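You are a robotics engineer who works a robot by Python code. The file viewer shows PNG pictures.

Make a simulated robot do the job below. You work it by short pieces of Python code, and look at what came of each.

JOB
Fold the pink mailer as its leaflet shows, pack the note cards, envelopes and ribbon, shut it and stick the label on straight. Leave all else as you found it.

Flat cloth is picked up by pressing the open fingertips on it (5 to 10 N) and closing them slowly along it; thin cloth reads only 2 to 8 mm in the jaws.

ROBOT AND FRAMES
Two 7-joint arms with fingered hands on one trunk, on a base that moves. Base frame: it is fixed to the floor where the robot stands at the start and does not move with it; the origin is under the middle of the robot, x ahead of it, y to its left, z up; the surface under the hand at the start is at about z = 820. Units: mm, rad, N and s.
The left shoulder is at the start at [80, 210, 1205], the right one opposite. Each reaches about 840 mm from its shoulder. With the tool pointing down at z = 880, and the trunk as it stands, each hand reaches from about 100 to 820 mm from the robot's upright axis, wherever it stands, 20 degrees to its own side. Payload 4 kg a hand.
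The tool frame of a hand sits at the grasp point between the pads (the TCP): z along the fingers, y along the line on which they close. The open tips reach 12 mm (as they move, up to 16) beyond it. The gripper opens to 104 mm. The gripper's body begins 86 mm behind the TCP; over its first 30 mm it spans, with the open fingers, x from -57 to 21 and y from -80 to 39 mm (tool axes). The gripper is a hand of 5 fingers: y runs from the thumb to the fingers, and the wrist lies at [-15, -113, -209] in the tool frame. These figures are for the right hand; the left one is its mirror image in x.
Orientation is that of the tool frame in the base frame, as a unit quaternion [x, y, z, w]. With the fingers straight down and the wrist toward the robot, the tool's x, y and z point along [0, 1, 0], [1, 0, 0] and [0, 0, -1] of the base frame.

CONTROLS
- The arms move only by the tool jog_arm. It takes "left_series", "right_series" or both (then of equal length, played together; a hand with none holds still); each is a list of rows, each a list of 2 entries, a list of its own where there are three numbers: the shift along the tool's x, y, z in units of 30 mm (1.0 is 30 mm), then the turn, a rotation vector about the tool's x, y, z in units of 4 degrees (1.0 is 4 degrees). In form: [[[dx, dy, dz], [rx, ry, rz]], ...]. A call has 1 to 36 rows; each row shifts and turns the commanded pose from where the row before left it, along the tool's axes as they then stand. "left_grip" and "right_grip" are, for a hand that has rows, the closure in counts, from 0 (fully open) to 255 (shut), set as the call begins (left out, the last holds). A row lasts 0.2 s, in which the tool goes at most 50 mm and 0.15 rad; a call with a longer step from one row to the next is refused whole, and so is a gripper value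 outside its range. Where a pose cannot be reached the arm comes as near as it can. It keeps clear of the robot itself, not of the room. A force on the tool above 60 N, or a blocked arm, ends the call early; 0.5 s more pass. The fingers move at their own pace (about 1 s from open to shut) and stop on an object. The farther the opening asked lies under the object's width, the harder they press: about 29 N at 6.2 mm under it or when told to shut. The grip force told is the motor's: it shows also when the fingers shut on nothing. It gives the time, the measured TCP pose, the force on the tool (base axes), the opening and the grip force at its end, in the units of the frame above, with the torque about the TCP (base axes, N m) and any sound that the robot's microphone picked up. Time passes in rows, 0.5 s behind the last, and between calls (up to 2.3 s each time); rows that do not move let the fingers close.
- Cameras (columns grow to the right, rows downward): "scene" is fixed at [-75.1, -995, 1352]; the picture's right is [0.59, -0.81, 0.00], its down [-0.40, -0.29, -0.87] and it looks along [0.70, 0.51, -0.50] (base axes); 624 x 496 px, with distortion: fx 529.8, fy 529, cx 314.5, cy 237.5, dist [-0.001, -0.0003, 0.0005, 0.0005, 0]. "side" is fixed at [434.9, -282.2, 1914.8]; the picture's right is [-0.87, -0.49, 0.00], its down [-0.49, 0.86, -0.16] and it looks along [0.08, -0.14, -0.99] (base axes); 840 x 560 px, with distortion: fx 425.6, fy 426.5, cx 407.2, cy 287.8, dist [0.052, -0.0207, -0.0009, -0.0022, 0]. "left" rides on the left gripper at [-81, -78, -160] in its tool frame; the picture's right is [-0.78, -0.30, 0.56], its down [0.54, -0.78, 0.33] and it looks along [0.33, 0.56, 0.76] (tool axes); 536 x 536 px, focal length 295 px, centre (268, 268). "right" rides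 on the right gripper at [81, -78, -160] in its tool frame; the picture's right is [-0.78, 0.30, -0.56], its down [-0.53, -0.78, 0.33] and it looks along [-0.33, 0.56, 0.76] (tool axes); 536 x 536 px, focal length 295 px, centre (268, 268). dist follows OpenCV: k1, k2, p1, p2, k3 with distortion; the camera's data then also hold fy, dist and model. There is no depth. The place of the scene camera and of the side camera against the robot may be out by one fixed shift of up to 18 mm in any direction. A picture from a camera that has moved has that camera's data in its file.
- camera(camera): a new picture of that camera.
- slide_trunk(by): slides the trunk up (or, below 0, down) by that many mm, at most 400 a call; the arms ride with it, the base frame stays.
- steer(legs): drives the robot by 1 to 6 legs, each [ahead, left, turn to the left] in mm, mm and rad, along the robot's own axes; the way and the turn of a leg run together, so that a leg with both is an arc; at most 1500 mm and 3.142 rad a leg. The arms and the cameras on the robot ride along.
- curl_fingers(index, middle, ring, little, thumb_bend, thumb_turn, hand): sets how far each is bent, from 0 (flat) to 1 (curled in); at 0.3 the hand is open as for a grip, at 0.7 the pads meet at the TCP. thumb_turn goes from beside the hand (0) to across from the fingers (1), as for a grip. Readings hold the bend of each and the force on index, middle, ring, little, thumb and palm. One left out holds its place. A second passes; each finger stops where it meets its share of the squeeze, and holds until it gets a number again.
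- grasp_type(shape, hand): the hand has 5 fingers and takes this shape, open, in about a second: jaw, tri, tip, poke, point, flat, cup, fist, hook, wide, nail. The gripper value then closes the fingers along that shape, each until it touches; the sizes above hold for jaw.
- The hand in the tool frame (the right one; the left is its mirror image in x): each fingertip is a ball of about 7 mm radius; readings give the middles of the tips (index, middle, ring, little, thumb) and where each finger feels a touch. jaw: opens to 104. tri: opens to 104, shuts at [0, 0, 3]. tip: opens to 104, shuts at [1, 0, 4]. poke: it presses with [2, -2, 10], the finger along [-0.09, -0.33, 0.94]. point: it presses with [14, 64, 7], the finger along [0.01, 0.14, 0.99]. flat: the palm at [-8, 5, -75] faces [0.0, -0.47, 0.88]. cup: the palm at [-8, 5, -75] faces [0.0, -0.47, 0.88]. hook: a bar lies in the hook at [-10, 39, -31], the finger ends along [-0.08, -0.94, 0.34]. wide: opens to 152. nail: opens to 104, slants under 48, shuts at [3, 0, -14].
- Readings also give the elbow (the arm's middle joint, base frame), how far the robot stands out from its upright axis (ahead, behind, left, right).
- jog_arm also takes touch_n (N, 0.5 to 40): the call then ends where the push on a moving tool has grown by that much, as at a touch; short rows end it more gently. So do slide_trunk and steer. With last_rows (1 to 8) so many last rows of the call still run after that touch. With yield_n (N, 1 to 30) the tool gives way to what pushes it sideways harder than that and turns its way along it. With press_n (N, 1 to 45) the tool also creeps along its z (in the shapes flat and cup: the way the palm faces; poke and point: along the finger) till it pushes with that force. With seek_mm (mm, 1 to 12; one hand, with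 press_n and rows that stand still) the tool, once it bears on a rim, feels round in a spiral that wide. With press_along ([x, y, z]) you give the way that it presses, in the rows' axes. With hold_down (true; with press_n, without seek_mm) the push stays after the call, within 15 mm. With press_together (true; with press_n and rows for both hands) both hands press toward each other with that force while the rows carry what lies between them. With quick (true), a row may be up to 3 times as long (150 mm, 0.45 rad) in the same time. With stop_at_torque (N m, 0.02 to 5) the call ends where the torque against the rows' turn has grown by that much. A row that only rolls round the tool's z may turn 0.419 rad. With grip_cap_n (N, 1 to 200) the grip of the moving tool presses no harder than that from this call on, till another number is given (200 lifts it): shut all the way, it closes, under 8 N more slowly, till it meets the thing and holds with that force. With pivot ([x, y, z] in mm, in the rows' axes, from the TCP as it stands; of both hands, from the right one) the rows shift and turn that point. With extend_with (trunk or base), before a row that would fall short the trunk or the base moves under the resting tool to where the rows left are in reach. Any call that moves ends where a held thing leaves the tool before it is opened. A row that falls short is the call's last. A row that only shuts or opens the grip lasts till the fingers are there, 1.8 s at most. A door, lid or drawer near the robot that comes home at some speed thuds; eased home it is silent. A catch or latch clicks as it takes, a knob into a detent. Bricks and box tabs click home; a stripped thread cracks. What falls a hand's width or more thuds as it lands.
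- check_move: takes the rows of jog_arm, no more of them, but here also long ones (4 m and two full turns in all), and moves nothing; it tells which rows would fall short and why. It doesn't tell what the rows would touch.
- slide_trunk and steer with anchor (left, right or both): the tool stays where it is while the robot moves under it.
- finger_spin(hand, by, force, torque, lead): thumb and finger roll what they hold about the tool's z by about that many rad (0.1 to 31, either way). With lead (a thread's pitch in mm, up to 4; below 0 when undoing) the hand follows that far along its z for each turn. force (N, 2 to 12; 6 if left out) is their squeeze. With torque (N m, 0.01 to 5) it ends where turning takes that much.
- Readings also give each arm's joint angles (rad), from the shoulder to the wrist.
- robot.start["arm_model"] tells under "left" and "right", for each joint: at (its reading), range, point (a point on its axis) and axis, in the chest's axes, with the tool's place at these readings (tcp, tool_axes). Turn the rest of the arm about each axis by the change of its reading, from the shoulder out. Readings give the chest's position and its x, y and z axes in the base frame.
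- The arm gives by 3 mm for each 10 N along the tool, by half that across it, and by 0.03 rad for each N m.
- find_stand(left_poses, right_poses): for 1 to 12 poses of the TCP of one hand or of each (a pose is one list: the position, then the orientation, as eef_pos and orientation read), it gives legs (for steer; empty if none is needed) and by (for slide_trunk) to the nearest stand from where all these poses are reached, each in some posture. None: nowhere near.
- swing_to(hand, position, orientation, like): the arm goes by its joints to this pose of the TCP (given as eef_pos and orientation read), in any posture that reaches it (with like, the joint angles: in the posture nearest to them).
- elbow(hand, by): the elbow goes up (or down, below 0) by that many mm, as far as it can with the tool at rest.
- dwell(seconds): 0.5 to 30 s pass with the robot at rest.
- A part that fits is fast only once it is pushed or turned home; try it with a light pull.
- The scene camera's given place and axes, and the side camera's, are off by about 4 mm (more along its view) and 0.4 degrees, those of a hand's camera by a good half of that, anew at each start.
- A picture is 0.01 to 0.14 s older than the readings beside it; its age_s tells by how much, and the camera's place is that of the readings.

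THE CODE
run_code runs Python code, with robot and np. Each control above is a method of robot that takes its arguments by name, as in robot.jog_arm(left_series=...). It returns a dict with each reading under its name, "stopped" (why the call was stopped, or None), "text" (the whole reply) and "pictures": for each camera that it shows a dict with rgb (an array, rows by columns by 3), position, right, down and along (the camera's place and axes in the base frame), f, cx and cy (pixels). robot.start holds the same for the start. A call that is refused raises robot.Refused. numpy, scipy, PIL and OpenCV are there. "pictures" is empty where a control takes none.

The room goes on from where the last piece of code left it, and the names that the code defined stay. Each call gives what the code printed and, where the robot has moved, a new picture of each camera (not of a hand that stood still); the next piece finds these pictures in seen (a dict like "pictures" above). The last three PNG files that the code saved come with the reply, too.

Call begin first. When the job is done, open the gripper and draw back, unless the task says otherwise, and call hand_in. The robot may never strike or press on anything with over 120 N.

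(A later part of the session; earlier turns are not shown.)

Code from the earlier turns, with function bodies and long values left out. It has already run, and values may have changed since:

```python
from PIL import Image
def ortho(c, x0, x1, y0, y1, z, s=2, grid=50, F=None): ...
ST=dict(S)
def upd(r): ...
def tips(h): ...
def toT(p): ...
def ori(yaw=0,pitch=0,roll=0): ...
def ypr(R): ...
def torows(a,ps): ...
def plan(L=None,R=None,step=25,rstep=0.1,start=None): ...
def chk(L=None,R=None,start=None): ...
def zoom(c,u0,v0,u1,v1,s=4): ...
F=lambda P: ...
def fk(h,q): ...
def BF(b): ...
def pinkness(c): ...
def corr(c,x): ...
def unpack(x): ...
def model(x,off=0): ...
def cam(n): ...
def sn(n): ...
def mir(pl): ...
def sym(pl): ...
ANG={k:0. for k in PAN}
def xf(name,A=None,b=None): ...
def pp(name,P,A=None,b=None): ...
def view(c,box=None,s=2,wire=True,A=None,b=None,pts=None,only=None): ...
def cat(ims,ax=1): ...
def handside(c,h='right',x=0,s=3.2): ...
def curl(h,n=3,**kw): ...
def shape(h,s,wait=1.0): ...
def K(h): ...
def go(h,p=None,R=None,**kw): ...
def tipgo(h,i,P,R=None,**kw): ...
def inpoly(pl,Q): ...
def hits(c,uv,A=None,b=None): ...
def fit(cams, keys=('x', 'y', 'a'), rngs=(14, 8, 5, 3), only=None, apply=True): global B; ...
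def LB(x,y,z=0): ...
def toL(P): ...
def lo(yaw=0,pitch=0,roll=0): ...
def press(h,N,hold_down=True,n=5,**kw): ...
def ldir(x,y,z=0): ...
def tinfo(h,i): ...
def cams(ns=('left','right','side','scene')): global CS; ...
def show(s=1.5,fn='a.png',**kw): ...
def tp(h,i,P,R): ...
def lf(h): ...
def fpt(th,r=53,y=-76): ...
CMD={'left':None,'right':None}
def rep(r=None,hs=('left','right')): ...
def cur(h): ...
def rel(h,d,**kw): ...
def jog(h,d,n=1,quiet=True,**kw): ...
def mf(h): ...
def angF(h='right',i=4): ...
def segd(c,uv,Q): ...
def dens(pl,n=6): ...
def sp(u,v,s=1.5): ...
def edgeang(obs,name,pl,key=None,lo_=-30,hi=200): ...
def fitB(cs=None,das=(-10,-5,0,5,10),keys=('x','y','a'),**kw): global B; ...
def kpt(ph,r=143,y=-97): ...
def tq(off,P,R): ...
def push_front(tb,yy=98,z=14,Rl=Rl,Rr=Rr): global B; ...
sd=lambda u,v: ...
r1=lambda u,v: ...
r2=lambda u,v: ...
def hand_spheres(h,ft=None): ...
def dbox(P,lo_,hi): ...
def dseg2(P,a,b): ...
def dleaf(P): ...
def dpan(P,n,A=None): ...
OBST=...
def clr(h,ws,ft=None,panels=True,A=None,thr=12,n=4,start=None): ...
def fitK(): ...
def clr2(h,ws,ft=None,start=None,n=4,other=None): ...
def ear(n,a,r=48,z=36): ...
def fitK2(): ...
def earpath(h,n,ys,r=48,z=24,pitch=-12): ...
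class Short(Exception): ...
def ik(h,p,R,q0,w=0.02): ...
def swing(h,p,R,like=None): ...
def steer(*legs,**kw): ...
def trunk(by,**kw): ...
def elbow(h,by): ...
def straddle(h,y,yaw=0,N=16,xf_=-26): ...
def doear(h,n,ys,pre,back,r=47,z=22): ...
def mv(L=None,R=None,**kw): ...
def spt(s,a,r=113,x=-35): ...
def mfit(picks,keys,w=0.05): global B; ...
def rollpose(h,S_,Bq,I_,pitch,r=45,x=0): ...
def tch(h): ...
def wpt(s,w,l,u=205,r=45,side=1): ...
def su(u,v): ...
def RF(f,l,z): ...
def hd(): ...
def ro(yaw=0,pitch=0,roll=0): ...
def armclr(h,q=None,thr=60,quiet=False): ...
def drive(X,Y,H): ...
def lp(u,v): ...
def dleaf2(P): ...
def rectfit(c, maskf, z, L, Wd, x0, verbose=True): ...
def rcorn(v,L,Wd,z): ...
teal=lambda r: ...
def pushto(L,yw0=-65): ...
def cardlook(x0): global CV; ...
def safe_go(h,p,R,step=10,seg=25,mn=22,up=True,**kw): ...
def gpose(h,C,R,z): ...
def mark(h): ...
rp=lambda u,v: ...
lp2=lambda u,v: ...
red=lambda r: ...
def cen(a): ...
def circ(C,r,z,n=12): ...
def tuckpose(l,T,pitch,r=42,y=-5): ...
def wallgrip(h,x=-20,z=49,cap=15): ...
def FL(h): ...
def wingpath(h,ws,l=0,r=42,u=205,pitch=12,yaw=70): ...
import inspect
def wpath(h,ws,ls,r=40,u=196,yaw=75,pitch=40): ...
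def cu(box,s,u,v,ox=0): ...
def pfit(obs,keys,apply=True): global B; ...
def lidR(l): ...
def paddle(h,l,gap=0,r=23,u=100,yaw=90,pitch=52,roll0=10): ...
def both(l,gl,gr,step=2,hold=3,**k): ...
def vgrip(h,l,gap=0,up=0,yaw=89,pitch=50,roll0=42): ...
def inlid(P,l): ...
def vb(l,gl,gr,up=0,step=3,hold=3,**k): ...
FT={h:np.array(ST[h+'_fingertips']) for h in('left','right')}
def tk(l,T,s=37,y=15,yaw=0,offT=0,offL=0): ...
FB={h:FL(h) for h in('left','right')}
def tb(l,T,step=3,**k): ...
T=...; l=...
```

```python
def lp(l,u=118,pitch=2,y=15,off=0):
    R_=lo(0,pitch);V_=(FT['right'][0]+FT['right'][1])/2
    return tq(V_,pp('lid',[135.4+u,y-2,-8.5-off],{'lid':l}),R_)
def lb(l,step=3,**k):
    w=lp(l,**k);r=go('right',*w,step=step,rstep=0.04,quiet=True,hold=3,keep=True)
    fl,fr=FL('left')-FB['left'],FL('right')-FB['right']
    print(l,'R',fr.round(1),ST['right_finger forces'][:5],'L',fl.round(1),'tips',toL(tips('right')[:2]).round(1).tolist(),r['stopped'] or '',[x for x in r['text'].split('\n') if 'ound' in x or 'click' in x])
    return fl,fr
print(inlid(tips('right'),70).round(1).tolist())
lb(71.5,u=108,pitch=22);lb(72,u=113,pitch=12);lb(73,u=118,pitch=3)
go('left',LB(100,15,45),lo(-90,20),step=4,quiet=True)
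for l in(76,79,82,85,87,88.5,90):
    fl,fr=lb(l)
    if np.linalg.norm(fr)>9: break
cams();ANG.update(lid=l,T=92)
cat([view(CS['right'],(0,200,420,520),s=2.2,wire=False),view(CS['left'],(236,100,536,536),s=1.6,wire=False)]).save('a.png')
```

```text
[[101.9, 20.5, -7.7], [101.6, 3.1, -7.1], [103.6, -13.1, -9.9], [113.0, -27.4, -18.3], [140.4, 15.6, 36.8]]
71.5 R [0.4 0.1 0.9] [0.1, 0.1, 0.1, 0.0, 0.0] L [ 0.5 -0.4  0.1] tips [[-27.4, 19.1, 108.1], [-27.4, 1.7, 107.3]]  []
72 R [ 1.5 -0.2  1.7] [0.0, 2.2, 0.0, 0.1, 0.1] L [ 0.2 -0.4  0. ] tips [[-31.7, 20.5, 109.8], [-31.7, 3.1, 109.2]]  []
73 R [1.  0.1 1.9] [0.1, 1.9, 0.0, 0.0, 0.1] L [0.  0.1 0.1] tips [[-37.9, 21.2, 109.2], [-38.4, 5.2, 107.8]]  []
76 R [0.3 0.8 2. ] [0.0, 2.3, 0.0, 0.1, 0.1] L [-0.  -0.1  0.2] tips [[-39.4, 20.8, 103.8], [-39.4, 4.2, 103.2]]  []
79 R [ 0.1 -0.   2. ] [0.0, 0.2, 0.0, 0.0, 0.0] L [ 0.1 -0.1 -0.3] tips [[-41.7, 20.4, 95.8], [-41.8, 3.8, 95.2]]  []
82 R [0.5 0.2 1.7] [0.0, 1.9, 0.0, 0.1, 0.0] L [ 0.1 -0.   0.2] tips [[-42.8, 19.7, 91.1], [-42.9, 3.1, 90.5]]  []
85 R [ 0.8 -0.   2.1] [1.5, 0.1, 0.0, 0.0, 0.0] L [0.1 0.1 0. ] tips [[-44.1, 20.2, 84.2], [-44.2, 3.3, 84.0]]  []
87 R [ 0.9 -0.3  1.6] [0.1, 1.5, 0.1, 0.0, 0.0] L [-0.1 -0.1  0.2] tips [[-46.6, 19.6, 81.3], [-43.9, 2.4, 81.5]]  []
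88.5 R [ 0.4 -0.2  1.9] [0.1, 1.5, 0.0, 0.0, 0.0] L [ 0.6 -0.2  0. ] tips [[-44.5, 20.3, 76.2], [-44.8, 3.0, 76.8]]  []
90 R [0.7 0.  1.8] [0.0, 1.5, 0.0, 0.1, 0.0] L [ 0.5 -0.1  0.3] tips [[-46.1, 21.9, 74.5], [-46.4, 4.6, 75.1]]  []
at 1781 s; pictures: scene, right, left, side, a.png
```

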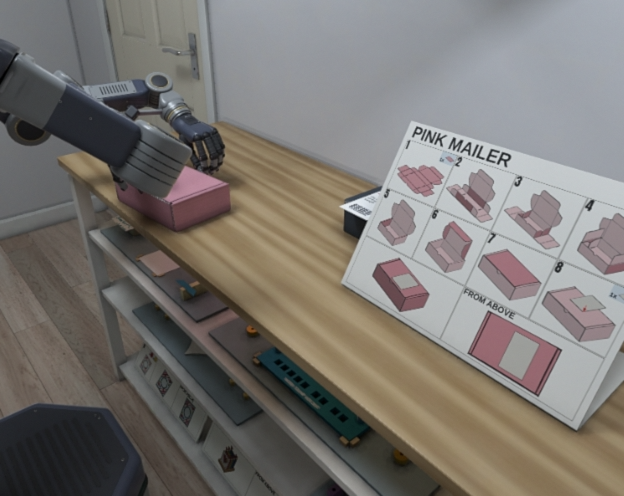

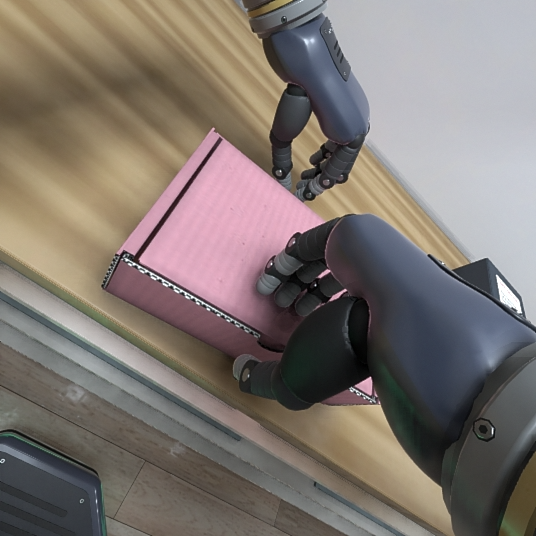

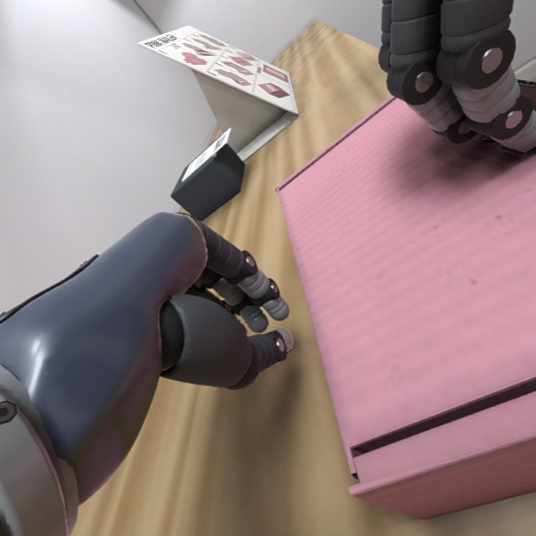

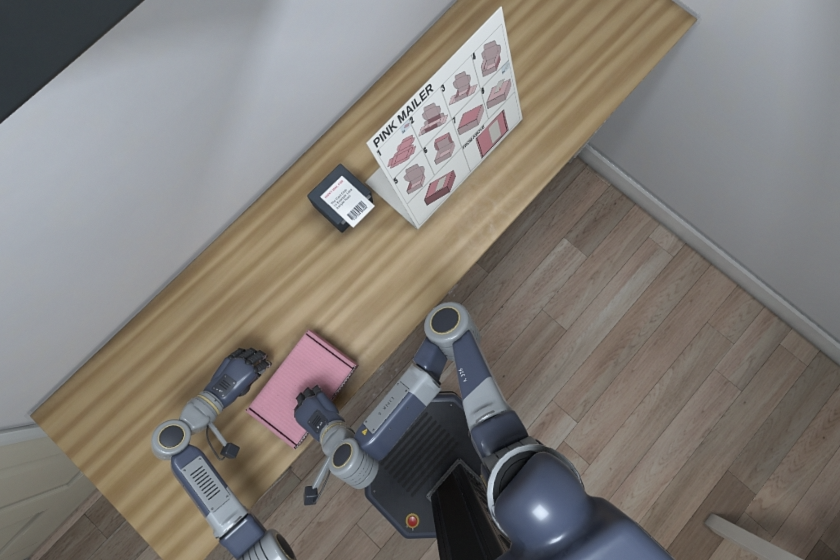

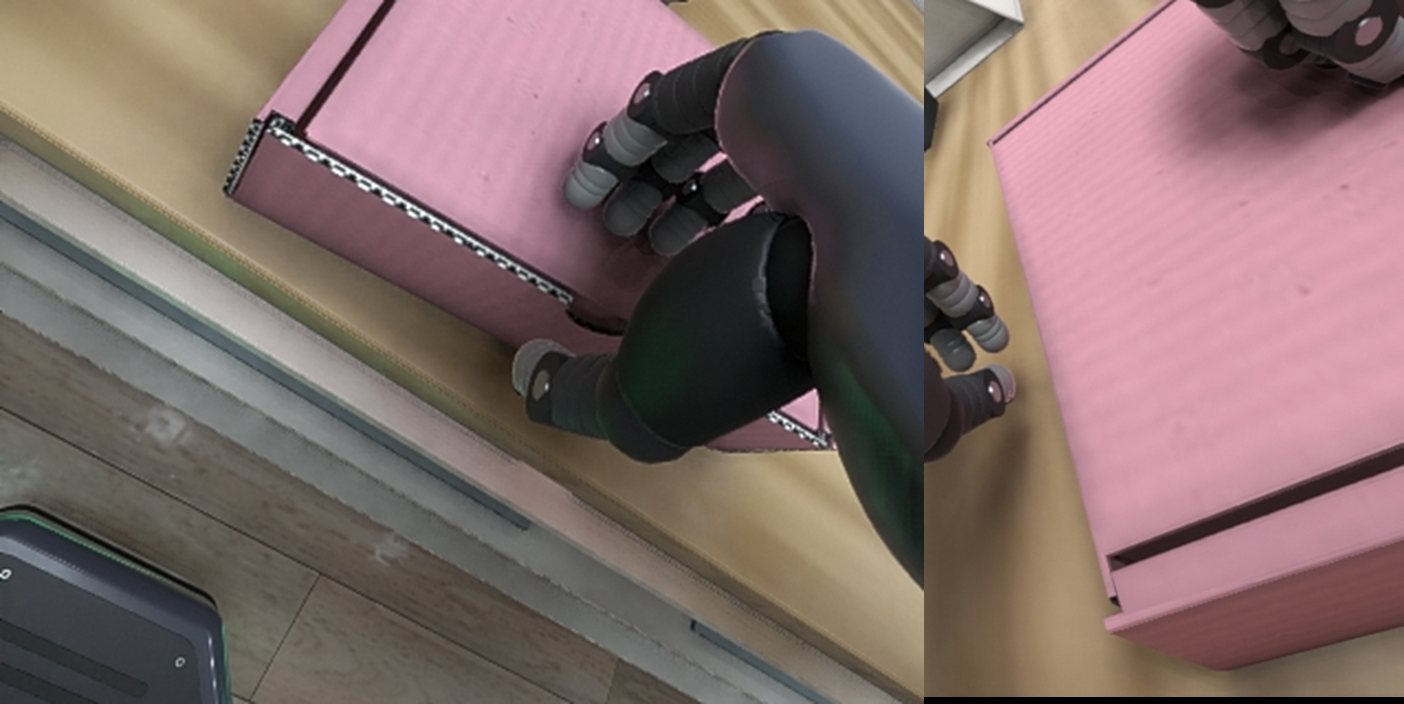

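```python
for l in(90.7,91.4,92.1,92.8,93.5,94.2):
    fl,fr=lb(l,step=1.5)
    if np.linalg.norm(fr)>6: break
for i in range(3):
    r=upd(robot.dwell(seconds=3));print((FL('right')-FB['right']).round(1),toL(tips('right')[1]).round(1))
print(r['text'][-400:])
for l in(91,90,89,88,86,83): lb(l,step=1.5)
cams();ANG.update(lid=90,T=90)
cat([view(CS['right'],(0,200,420,520),s=2.2,wire=False),view(CS['left'],(236,100,536,536),s=1.6,wire=False)]).save('a.png')
```

```text
90.7 R [0.5 0.2 1.9] [1.4, 0.0, 0.1, 0.0, 0.0] L [-0.4 -0.3  0.3] tips [[-47.0, 20.1, 72.4], [-47.1, 3.7, 73.6]]  []
91.4 R [ 0.2 -0.4  2.1] [1.7, 0.0, 0.1, 0.0, 0.1] L [-0.1  0.1 -0.1] tips [[-46.6, 21.4, 71.1], [-46.6, 3.8, 71.5]]  []
92.1 R [ 0.6 -0.4  2. ] [2.1, 0.0, 0.0, 0.1, 0.0] L [0.1 0.1 0. ] tips [[-47.3, 20.6, 71.3], [-46.5, 4.3, 72.0]]  []
92.8 R [0.2 0.8 5.4] [4.4, 1.0, 0.0, 0.1, 0.1] L [0.3 0.2 0.1] tips [[-46.8, 20.9, 70.9], [-46.6, 4.4, 70.8]]  []
93.5 R [-0.6  0.1  8.9] [7.1, 1.7, 0.0, 0.0, 0.0] L [ 0.1 -0.   0.1] tips [[-46.9, 20.3, 71.5], [-46.7, 3.8, 71.3]]  []
[-0.6  0.3  8.3] [-45.4   3.5  69.6]
[1.1 1.  7.7] [-43.9   3.6  69.4]
[1.6 0.4 8. ] [-44.5   3.4  71.2]
12.1], [-7.1, 26.7, 11.8], -, -, -]
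right_joint angles: [0.403, 0.911, -1.787, 1.96, 0.192, -1.571, 1.45]
right_elbow: [369.5, -373.4, 1062.4]
trunk travel left (down, up): [-618.0, 222.0]
robot x, y, heading: [162.7, 9.9, -0.243]
stands out: [626.0, 270.0, 301.0, 380.0]
chest position: [166.4, 7.4, 1242.2]
chest axes: [[0.9707, -0.2401, -0.0023], [0.2401, 0.9707, -0.0002], [0.0023, -0.0004, 1.0]]
91 R [-0.  -0.1  0.2] [0.0, 0.0, 0.0, 0.1, 0.0] L [ 0.3 -0.1  0.2] tips [[-46.9, 19.1, 70.8], [-46.2, 2.0, 71.5]]  []
90 R [-0.4  0.2  0.3] [0.0, 0.1, 0.1, 0.0, 0.1] L [-0.2 -0.3  0.1] tips [[-46.1, 20.0, 73.1], [-45.4, 2.9, 73.7]]  []
89 R [ 0.4 -0.1  0.6] [0.0, 0.0, 0.0, 0.0, 0.0] L [0.1 0.2 0. ] tips [[-48.0, 20.9, 75.5], [-47.4, 3.8, 76.2]]  []
88 R [-0.1  0.2  0.2] [0.0, 0.1, 0.1, 0.1, 0.0] L [-0.2  0.   0. ] tips [[-45.4, 21.1, 78.5], [-44.8, 4.0, 79.2]]  []
86 R [0.6 0.1 0. ] [0.0, 0.0, 0.0, 0.0, 0.0] L [-0.   0.5 -0.3] tips [[-45.9, 20.6, 82.1], [-45.2, 3.5, 82.8]]  []
83 R [-0.1  0.  -0.1] [0.0, 0.0, 0.0, 0.0, 0.0] L [ 0.2 -0.   0. ] tips [[-46.9, 21.6, 87.3], [-46.2, 4.5, 87.9]]  []
at 1803 s; pictures: scene, right, side, a.png
```

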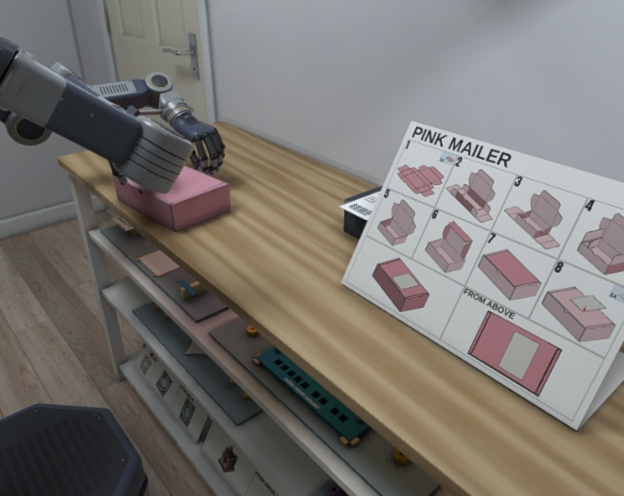

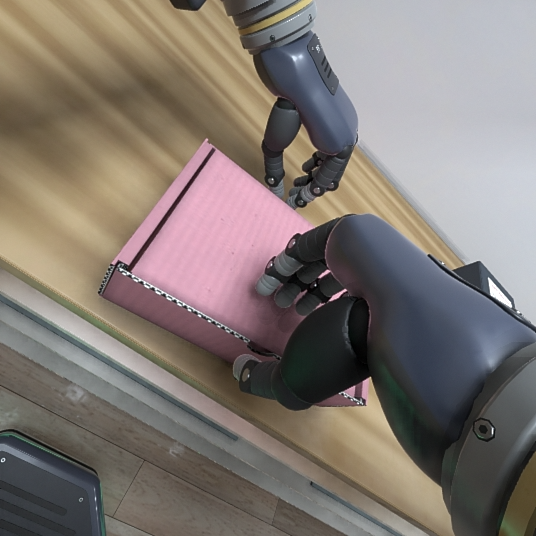

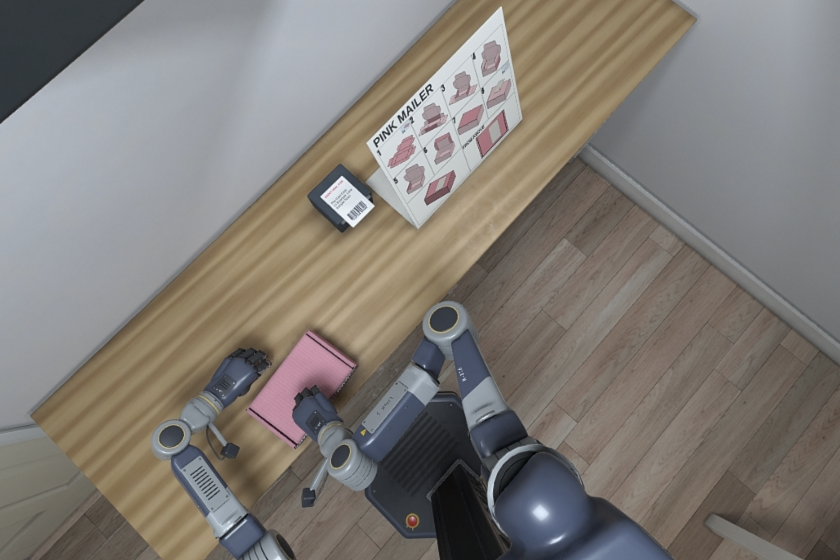

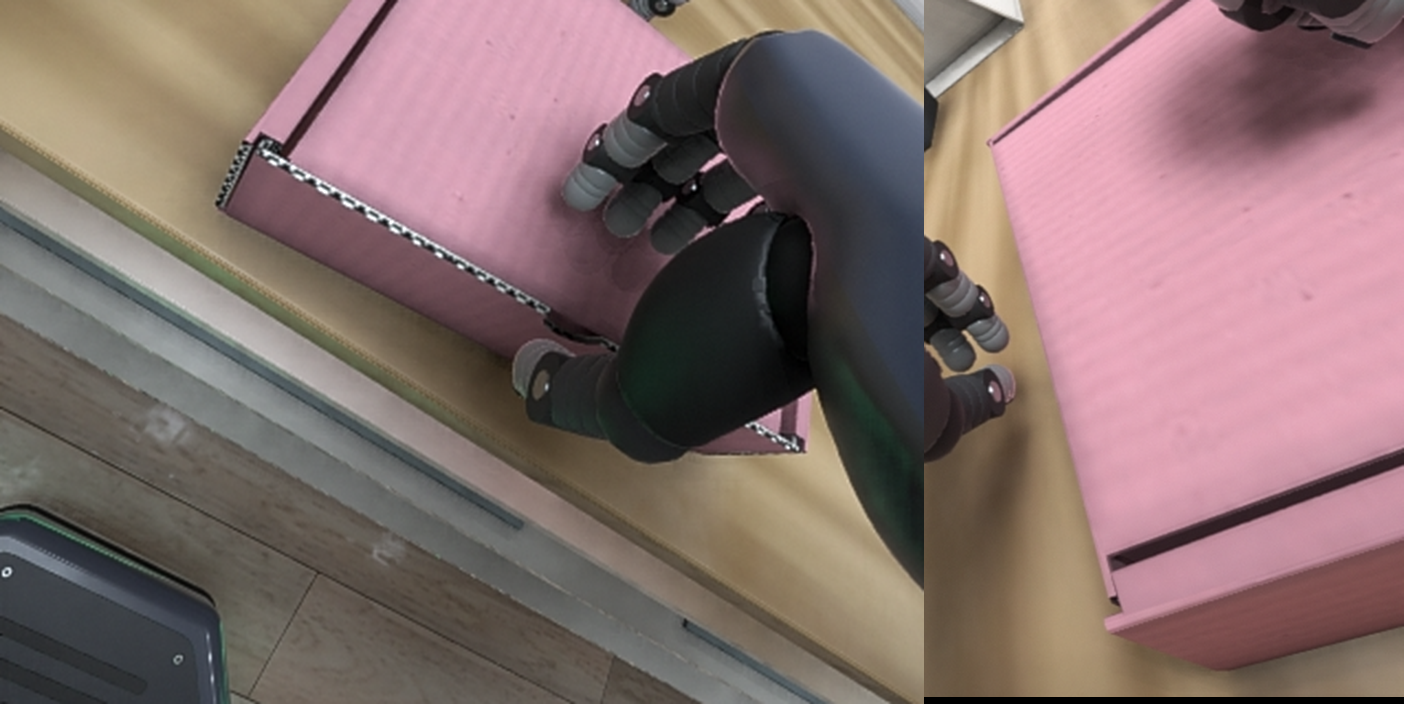

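```python
ANG.update(lid=91,T=90,WL=90,WR=90)
CMD['right']=None;CMD['left']=None
mv(R=[(LB(-80,10,120),lo(0,8)),(LB(-90,-10,150),lo(0,15))],L=[(LB(108,15,100),lo(-90,20)),(LB(70,170,130),lo(-85,35))],step=10,quiet=True,hold=2)
cams();im0=CS['left']['rgb'].copy()
fit([CS['left'],CS['right'],CS['side']],keys=('x','y','a'),only=['SR','F','K','SL','BL','BR'])
upd(robot.dwell(seconds=30))
cams();im1=CS['left']['rgb'].copy()
d=np.abs(im0.astype(float)-im1).mean(2);print(d.max(),(d>30).sum())
show(1.5,'a.png',wire=False)
Image.fromarray(np.clip(d*6,0,255).astype(np.uint8)).save('b.png')
```

```text
fit {'x': 98.5, 'y': 46.5, 'a': 7.4} med 1.15 {'SR': 40, 'F': 46, 'K': 121, 'SL': 80, 'BR': 27, 'BL': 54}
107.33333333333333 1380
at 1838 s; pictures: scene, right, left, side, a.png, b.png
```

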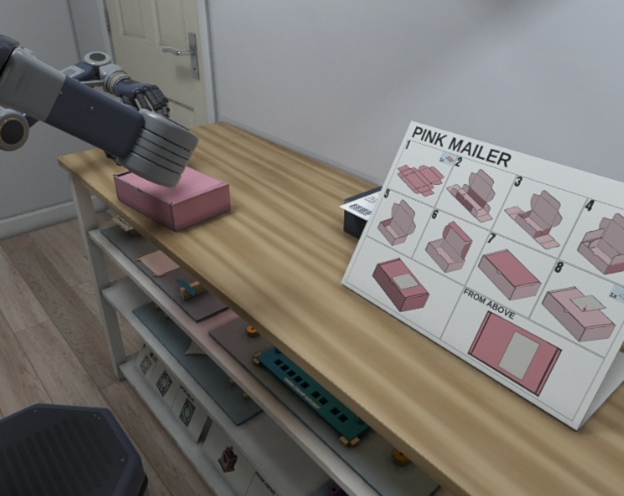

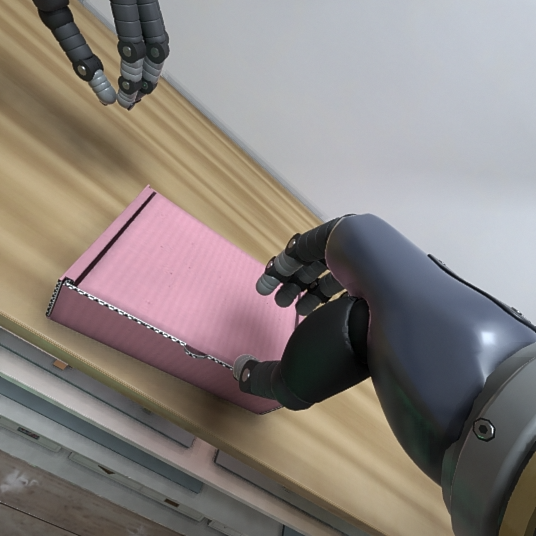

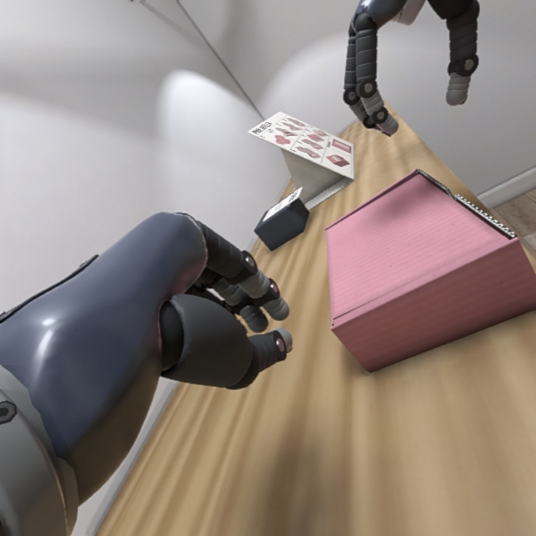

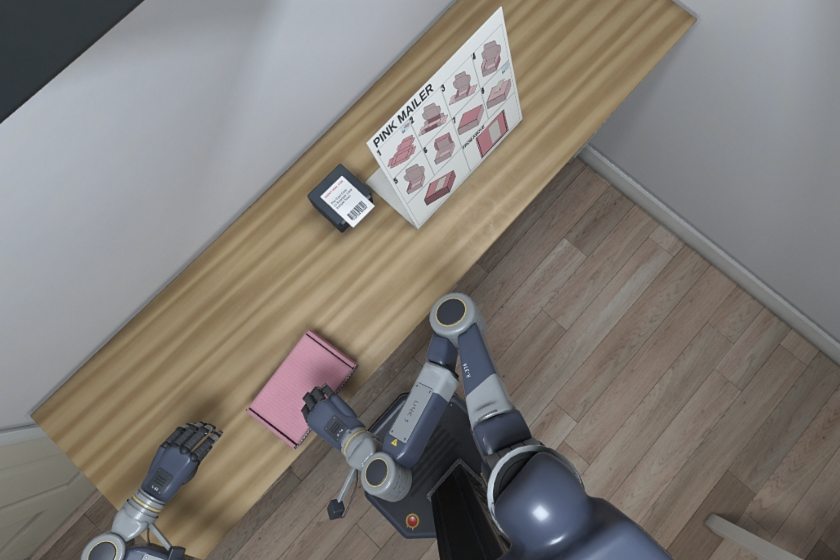

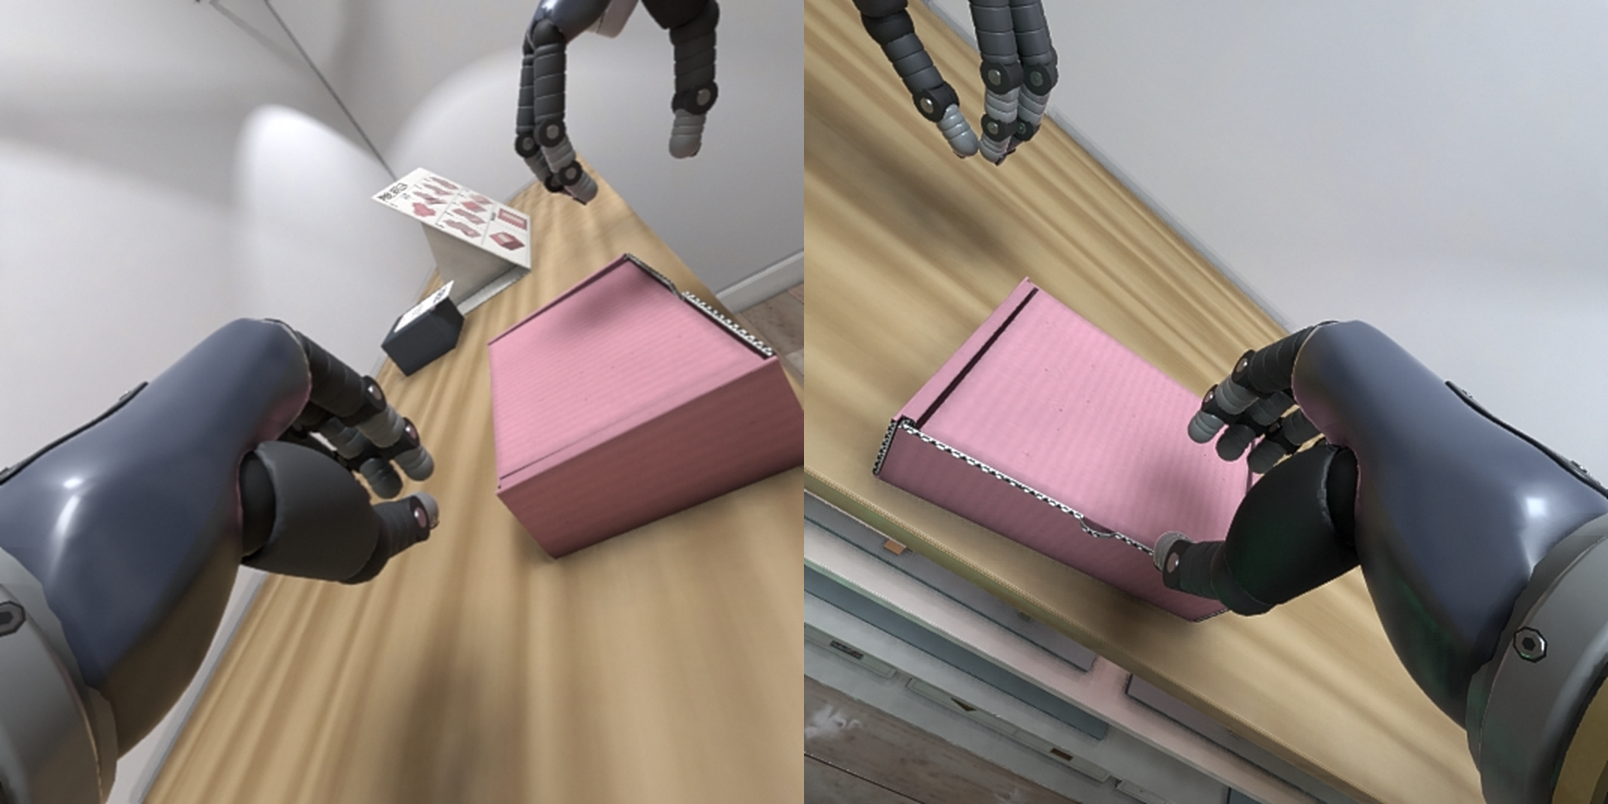

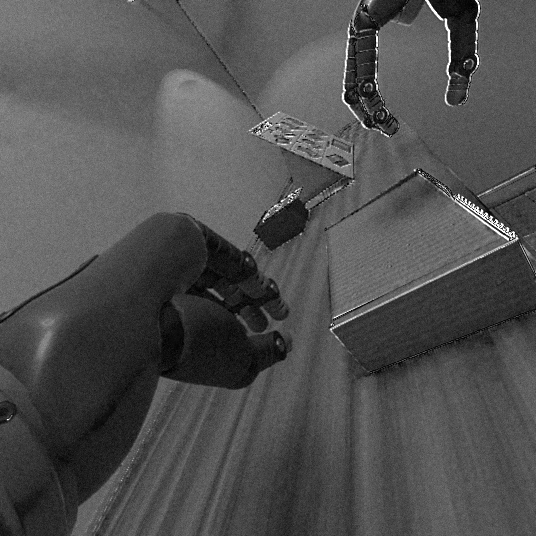

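```python
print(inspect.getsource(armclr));print(OBST.keys());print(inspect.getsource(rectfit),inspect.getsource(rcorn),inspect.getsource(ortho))
mv(R=[(np.array([10,-60,160.]),ori(0,30))],L=[(np.array([80,270,190.]),ori(-45,30))],step=12,quiet=True,hold=1)
drive(-350,-150,0);CMD['left']=CMD['right']=None
rep(None);print(ST['right_joint angles'],toT(ST['right_elbow']).round(0))
q=ST['right_joint angles']
for w in [(np.array([120,-330,150.]),ori(0,45)),(np.array([225,-353,85.]),ori(0,60)),(np.array([292,-353,74.]),ori(0,60))]:
    q,e=ik('right',*w,q);print(q.round(2),round(e,2),armclr('right',q,quiet=True,thr=70),end='');clr('right',w,thr=40)
```

```text
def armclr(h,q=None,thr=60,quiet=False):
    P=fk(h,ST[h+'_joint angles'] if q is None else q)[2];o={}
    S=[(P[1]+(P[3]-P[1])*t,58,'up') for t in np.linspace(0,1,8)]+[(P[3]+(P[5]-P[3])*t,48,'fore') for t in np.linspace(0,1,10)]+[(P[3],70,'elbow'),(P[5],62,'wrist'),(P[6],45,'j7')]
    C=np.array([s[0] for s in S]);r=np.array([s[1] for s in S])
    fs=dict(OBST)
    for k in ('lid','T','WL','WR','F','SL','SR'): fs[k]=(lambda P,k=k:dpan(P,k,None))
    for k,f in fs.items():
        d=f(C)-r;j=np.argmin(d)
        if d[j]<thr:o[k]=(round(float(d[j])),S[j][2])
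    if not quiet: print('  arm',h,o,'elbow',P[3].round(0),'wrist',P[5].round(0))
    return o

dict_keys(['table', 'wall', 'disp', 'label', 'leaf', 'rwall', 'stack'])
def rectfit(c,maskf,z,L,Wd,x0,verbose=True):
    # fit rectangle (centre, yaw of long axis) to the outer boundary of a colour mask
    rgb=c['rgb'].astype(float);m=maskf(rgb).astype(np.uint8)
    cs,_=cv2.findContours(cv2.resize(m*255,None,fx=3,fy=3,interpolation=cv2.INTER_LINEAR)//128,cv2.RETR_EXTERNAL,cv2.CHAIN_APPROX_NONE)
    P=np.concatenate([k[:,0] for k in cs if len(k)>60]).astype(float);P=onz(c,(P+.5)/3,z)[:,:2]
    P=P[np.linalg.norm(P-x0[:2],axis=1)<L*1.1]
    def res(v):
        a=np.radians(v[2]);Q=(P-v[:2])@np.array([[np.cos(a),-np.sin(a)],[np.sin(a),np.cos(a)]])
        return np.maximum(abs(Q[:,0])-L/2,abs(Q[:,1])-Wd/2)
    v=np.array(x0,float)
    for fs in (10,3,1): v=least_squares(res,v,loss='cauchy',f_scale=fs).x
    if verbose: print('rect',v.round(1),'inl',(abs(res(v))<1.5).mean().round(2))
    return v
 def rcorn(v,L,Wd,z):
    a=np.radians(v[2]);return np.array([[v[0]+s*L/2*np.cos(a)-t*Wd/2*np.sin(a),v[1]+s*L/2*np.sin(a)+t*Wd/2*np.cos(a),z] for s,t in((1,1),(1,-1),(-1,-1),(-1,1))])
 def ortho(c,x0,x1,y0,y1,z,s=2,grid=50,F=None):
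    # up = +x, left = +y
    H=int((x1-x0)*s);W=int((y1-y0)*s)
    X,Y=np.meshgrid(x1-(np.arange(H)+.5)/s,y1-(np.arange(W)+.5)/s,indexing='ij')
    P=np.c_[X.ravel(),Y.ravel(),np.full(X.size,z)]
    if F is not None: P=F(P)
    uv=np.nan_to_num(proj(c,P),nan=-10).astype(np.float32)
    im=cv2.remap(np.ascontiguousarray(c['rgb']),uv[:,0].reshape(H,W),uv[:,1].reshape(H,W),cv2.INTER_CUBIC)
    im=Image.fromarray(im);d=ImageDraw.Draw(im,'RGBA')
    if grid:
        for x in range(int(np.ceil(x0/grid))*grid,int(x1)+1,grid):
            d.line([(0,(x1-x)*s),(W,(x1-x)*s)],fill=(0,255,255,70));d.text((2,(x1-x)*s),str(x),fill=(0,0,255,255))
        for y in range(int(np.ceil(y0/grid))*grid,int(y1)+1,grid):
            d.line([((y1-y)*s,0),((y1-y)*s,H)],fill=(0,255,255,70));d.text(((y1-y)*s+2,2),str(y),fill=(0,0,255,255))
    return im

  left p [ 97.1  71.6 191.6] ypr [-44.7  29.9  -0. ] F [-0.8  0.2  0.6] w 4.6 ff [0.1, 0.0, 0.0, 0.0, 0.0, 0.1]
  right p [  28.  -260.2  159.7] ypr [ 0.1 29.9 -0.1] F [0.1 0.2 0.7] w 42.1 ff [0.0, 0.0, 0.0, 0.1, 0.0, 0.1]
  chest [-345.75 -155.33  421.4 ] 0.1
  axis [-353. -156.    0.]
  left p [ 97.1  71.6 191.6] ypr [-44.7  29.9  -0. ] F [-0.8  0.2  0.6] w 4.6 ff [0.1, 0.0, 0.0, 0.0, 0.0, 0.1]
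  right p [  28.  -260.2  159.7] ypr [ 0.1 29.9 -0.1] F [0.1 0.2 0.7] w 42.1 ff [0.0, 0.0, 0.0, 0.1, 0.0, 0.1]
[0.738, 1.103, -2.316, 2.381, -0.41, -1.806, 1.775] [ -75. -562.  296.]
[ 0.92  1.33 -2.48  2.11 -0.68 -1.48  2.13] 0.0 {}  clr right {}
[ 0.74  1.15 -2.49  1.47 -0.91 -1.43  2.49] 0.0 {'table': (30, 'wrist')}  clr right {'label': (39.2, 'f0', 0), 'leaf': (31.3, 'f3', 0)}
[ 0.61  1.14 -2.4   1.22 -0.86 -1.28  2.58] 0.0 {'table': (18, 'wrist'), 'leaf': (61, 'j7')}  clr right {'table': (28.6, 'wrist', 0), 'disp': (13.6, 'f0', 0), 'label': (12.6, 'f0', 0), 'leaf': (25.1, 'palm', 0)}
at 1843 s; pictures: scene, right, left, side
```

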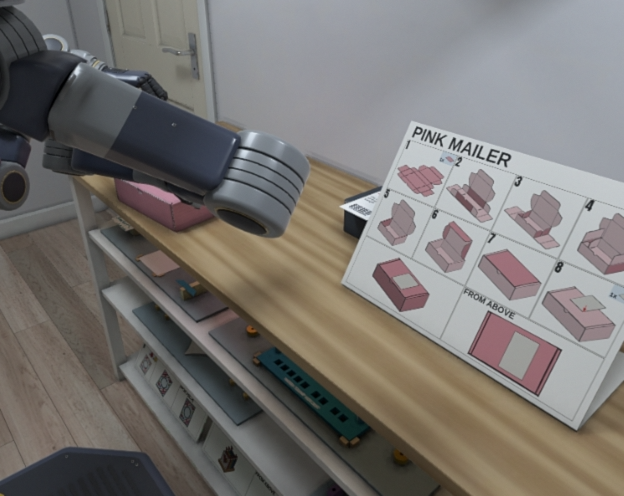

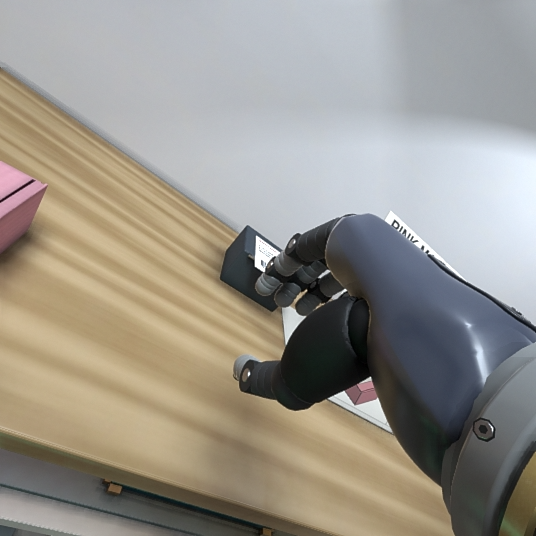

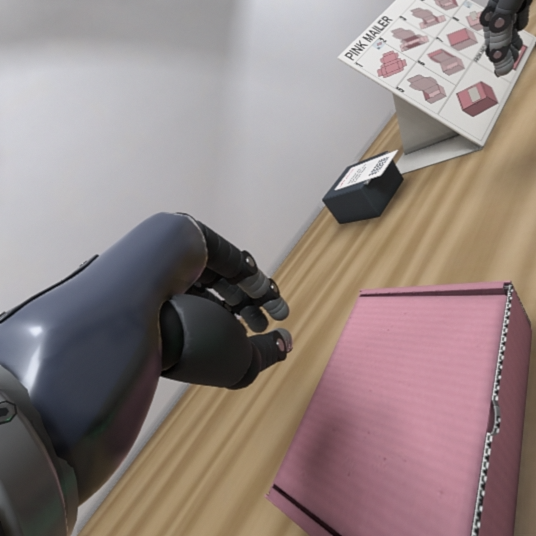

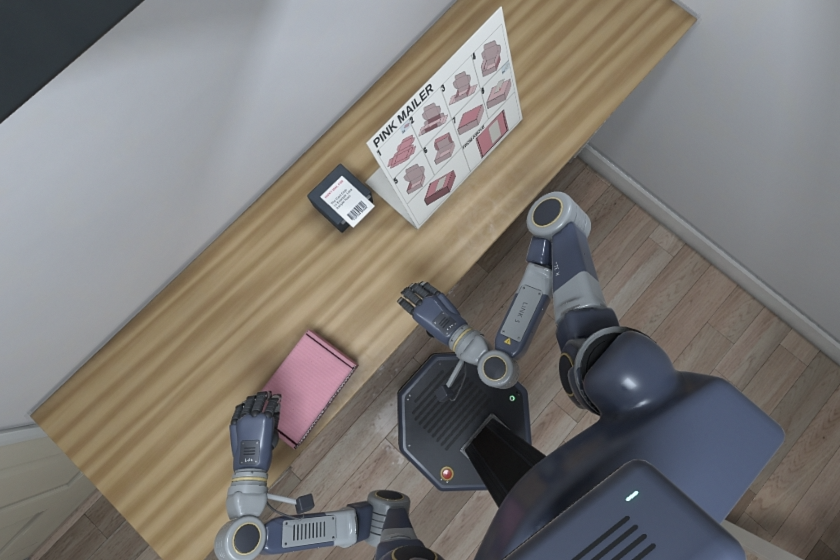

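```python
r=mv(R=[(np.array([70,-420,130.]),ori(-10,40)),(np.array([60,-560,90.]),ori(-40,40))],step=14,quiet=True,hold=2,soft=True);rep(r,('right',));armclr('right')
cams()
def LF(P):
    d=np.array([154,0,268.]);d/=np.linalg.norm(d);return np.array([170,0,0.])+P[:,:1]*d+np.c_[0*P[:,0],P[:,1],0*P[:,0]]
cat([ortho(CS['right'],0,200,-870,-560,0,s=2.6,grid=0,F=LF),ortho(CS['scene'],0,200,-870,-560,0,s=2.6,grid=0,F=LF)]).save('a.png')
```

```text
right p [  59.9 -560.9   93. ] ypr [-40.   39.8  -0.2] F [ 0.4 -0.4  0.5] w 42.1 ff [0.0, 0.0, 0.0, 0.0, 0.0, 0.0]
  arm right {} elbow [-306. -634.  298.] wrist [-121. -428.  181.]
at 1849 s; pictures: scene, right, side, a.png
```

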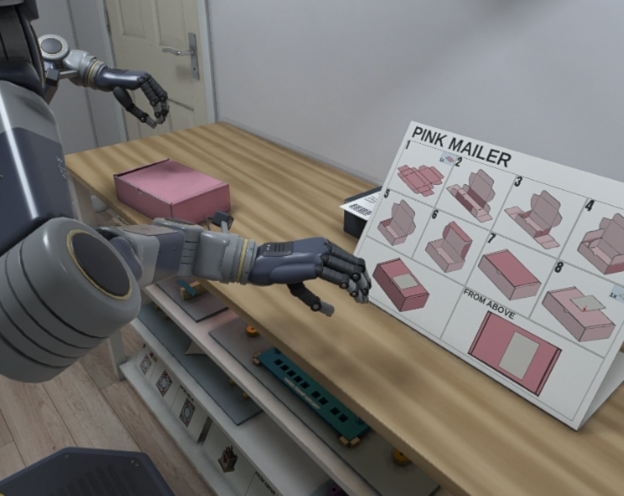

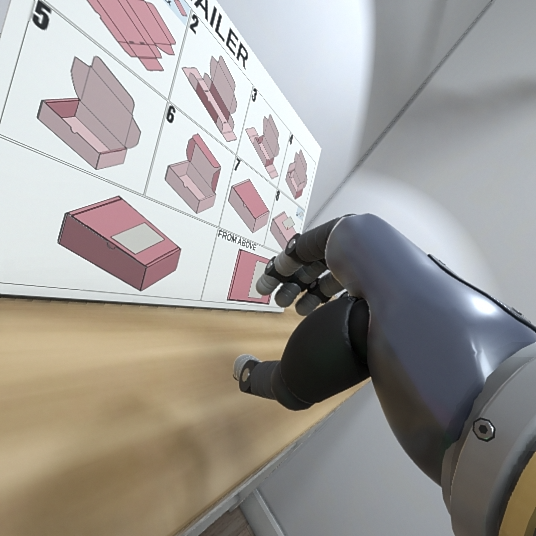

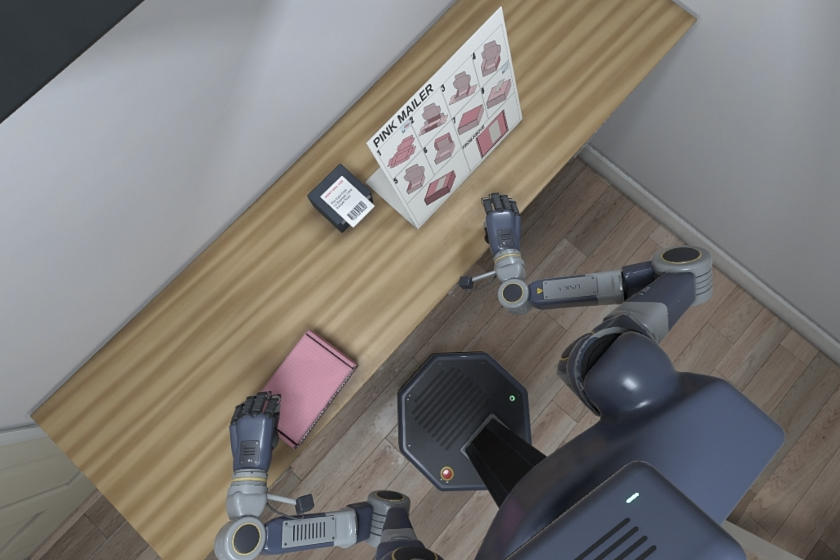

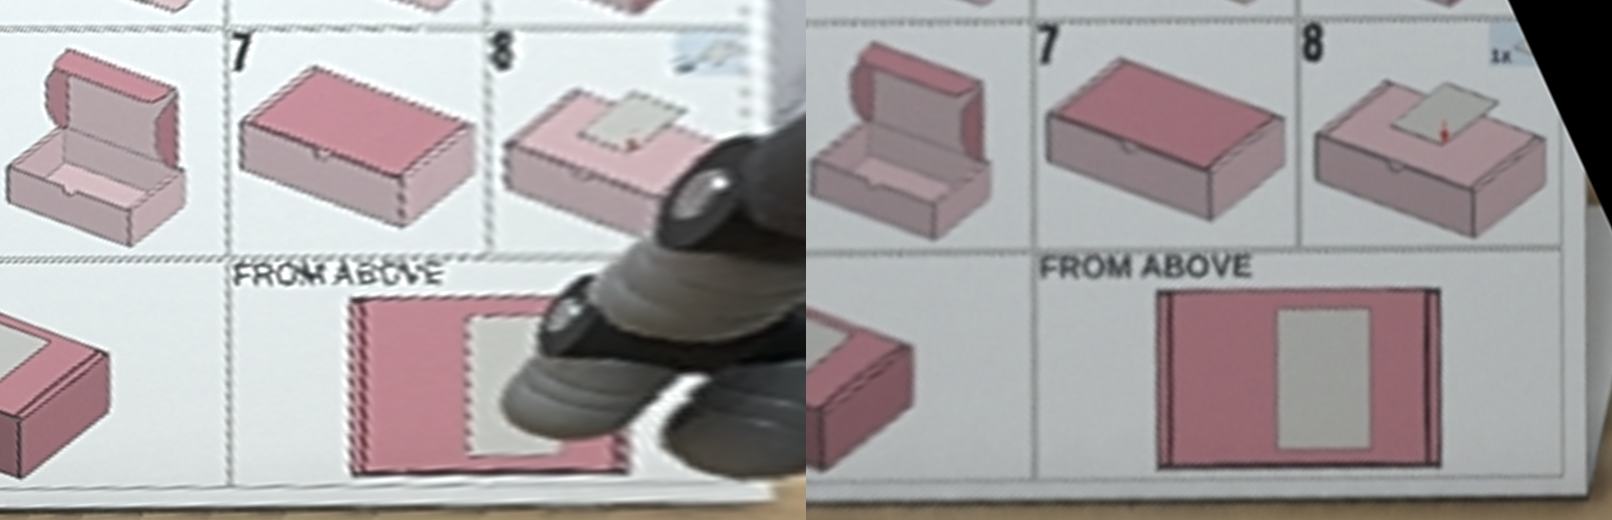

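```python
r=mv(R=[(np.array([70,-420,130.]),ori(-10,40)),(np.array([120,-345,130.]),ori(0,48))],step=14,quiet=True,hold=1,soft=True);rep(r,('right',));armclr('right')
shape('right','tri');go('right',hold=7,right_grip=165,quiet=True);print(ST['right_fingertips'])
print(safe_go('right',np.array([215,-345,110.]),ori(0,50),up=False));go('right',hold=2,quiet=True)
print(ST['right_joint angles'])
mv(L=[(np.array([250,-110,150.]),ori(-70,35))],step=14,quiet=True,hold=2,soft=True);rep(None);armclr('left')
cams()
LC=np.array([[394.5,-316.1,74.5],[393,-391.5,74.5],[278.5,-391.3,74.5],[277.7,-314.5,74.5]])
cat([view(CS['left'],(200,130,400,330),s=4,wire=False,pts=LC),view(CS['right'],(150,170,350,370),s=4,wire=False,pts=LC)]).save('a.png')
```

```text
right p [ 119.2 -345.   132.5] ypr [-0.2 47.8  0. ] F [ 0.7 -0.1 -0.3] w 42.1 ff [0.0, 0.0, 0.0, 0.0, 0.0, 0.0]
  arm right {} elbow [-221. -625.  279.] wrist [-114. -359.  188.]
[[8.6, 25.8, 3.2], [-9.3, 26.2, 4.3], [-24.7, -7.5, -54.7], [-36.7, -8.4, -62.4], [0.4, -25.9, 2.7]]
  arm right {} elbow [-172. -597.  261.] wrist [ -20. -357.  160.]
True
[1.114, 0.962, -2.176, 1.717, -0.96, -0.984, 2.005]
  left p [ 251.5 -108.4  149.5] ypr [-69.9  35.1   0.4] F [ 0.4 -0.   0.4] w 4.6 ff [0.0, 0.1, 0.0, 0.0, 0.1, 0.1]
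  right p [ 215.7 -343.5  111.9] ypr [-0.2 50.   0.1] F [-0.4  0.3  0.6] w 37.0 ff [0.0, 0.0, 0.0, 0.0, 0.0, 0.0]
  arm left {} elbow [-101.  101.  176.] wrist [188.  97. 258.]
at 1867 s; pictures: scene, right, left, side, a.png
```

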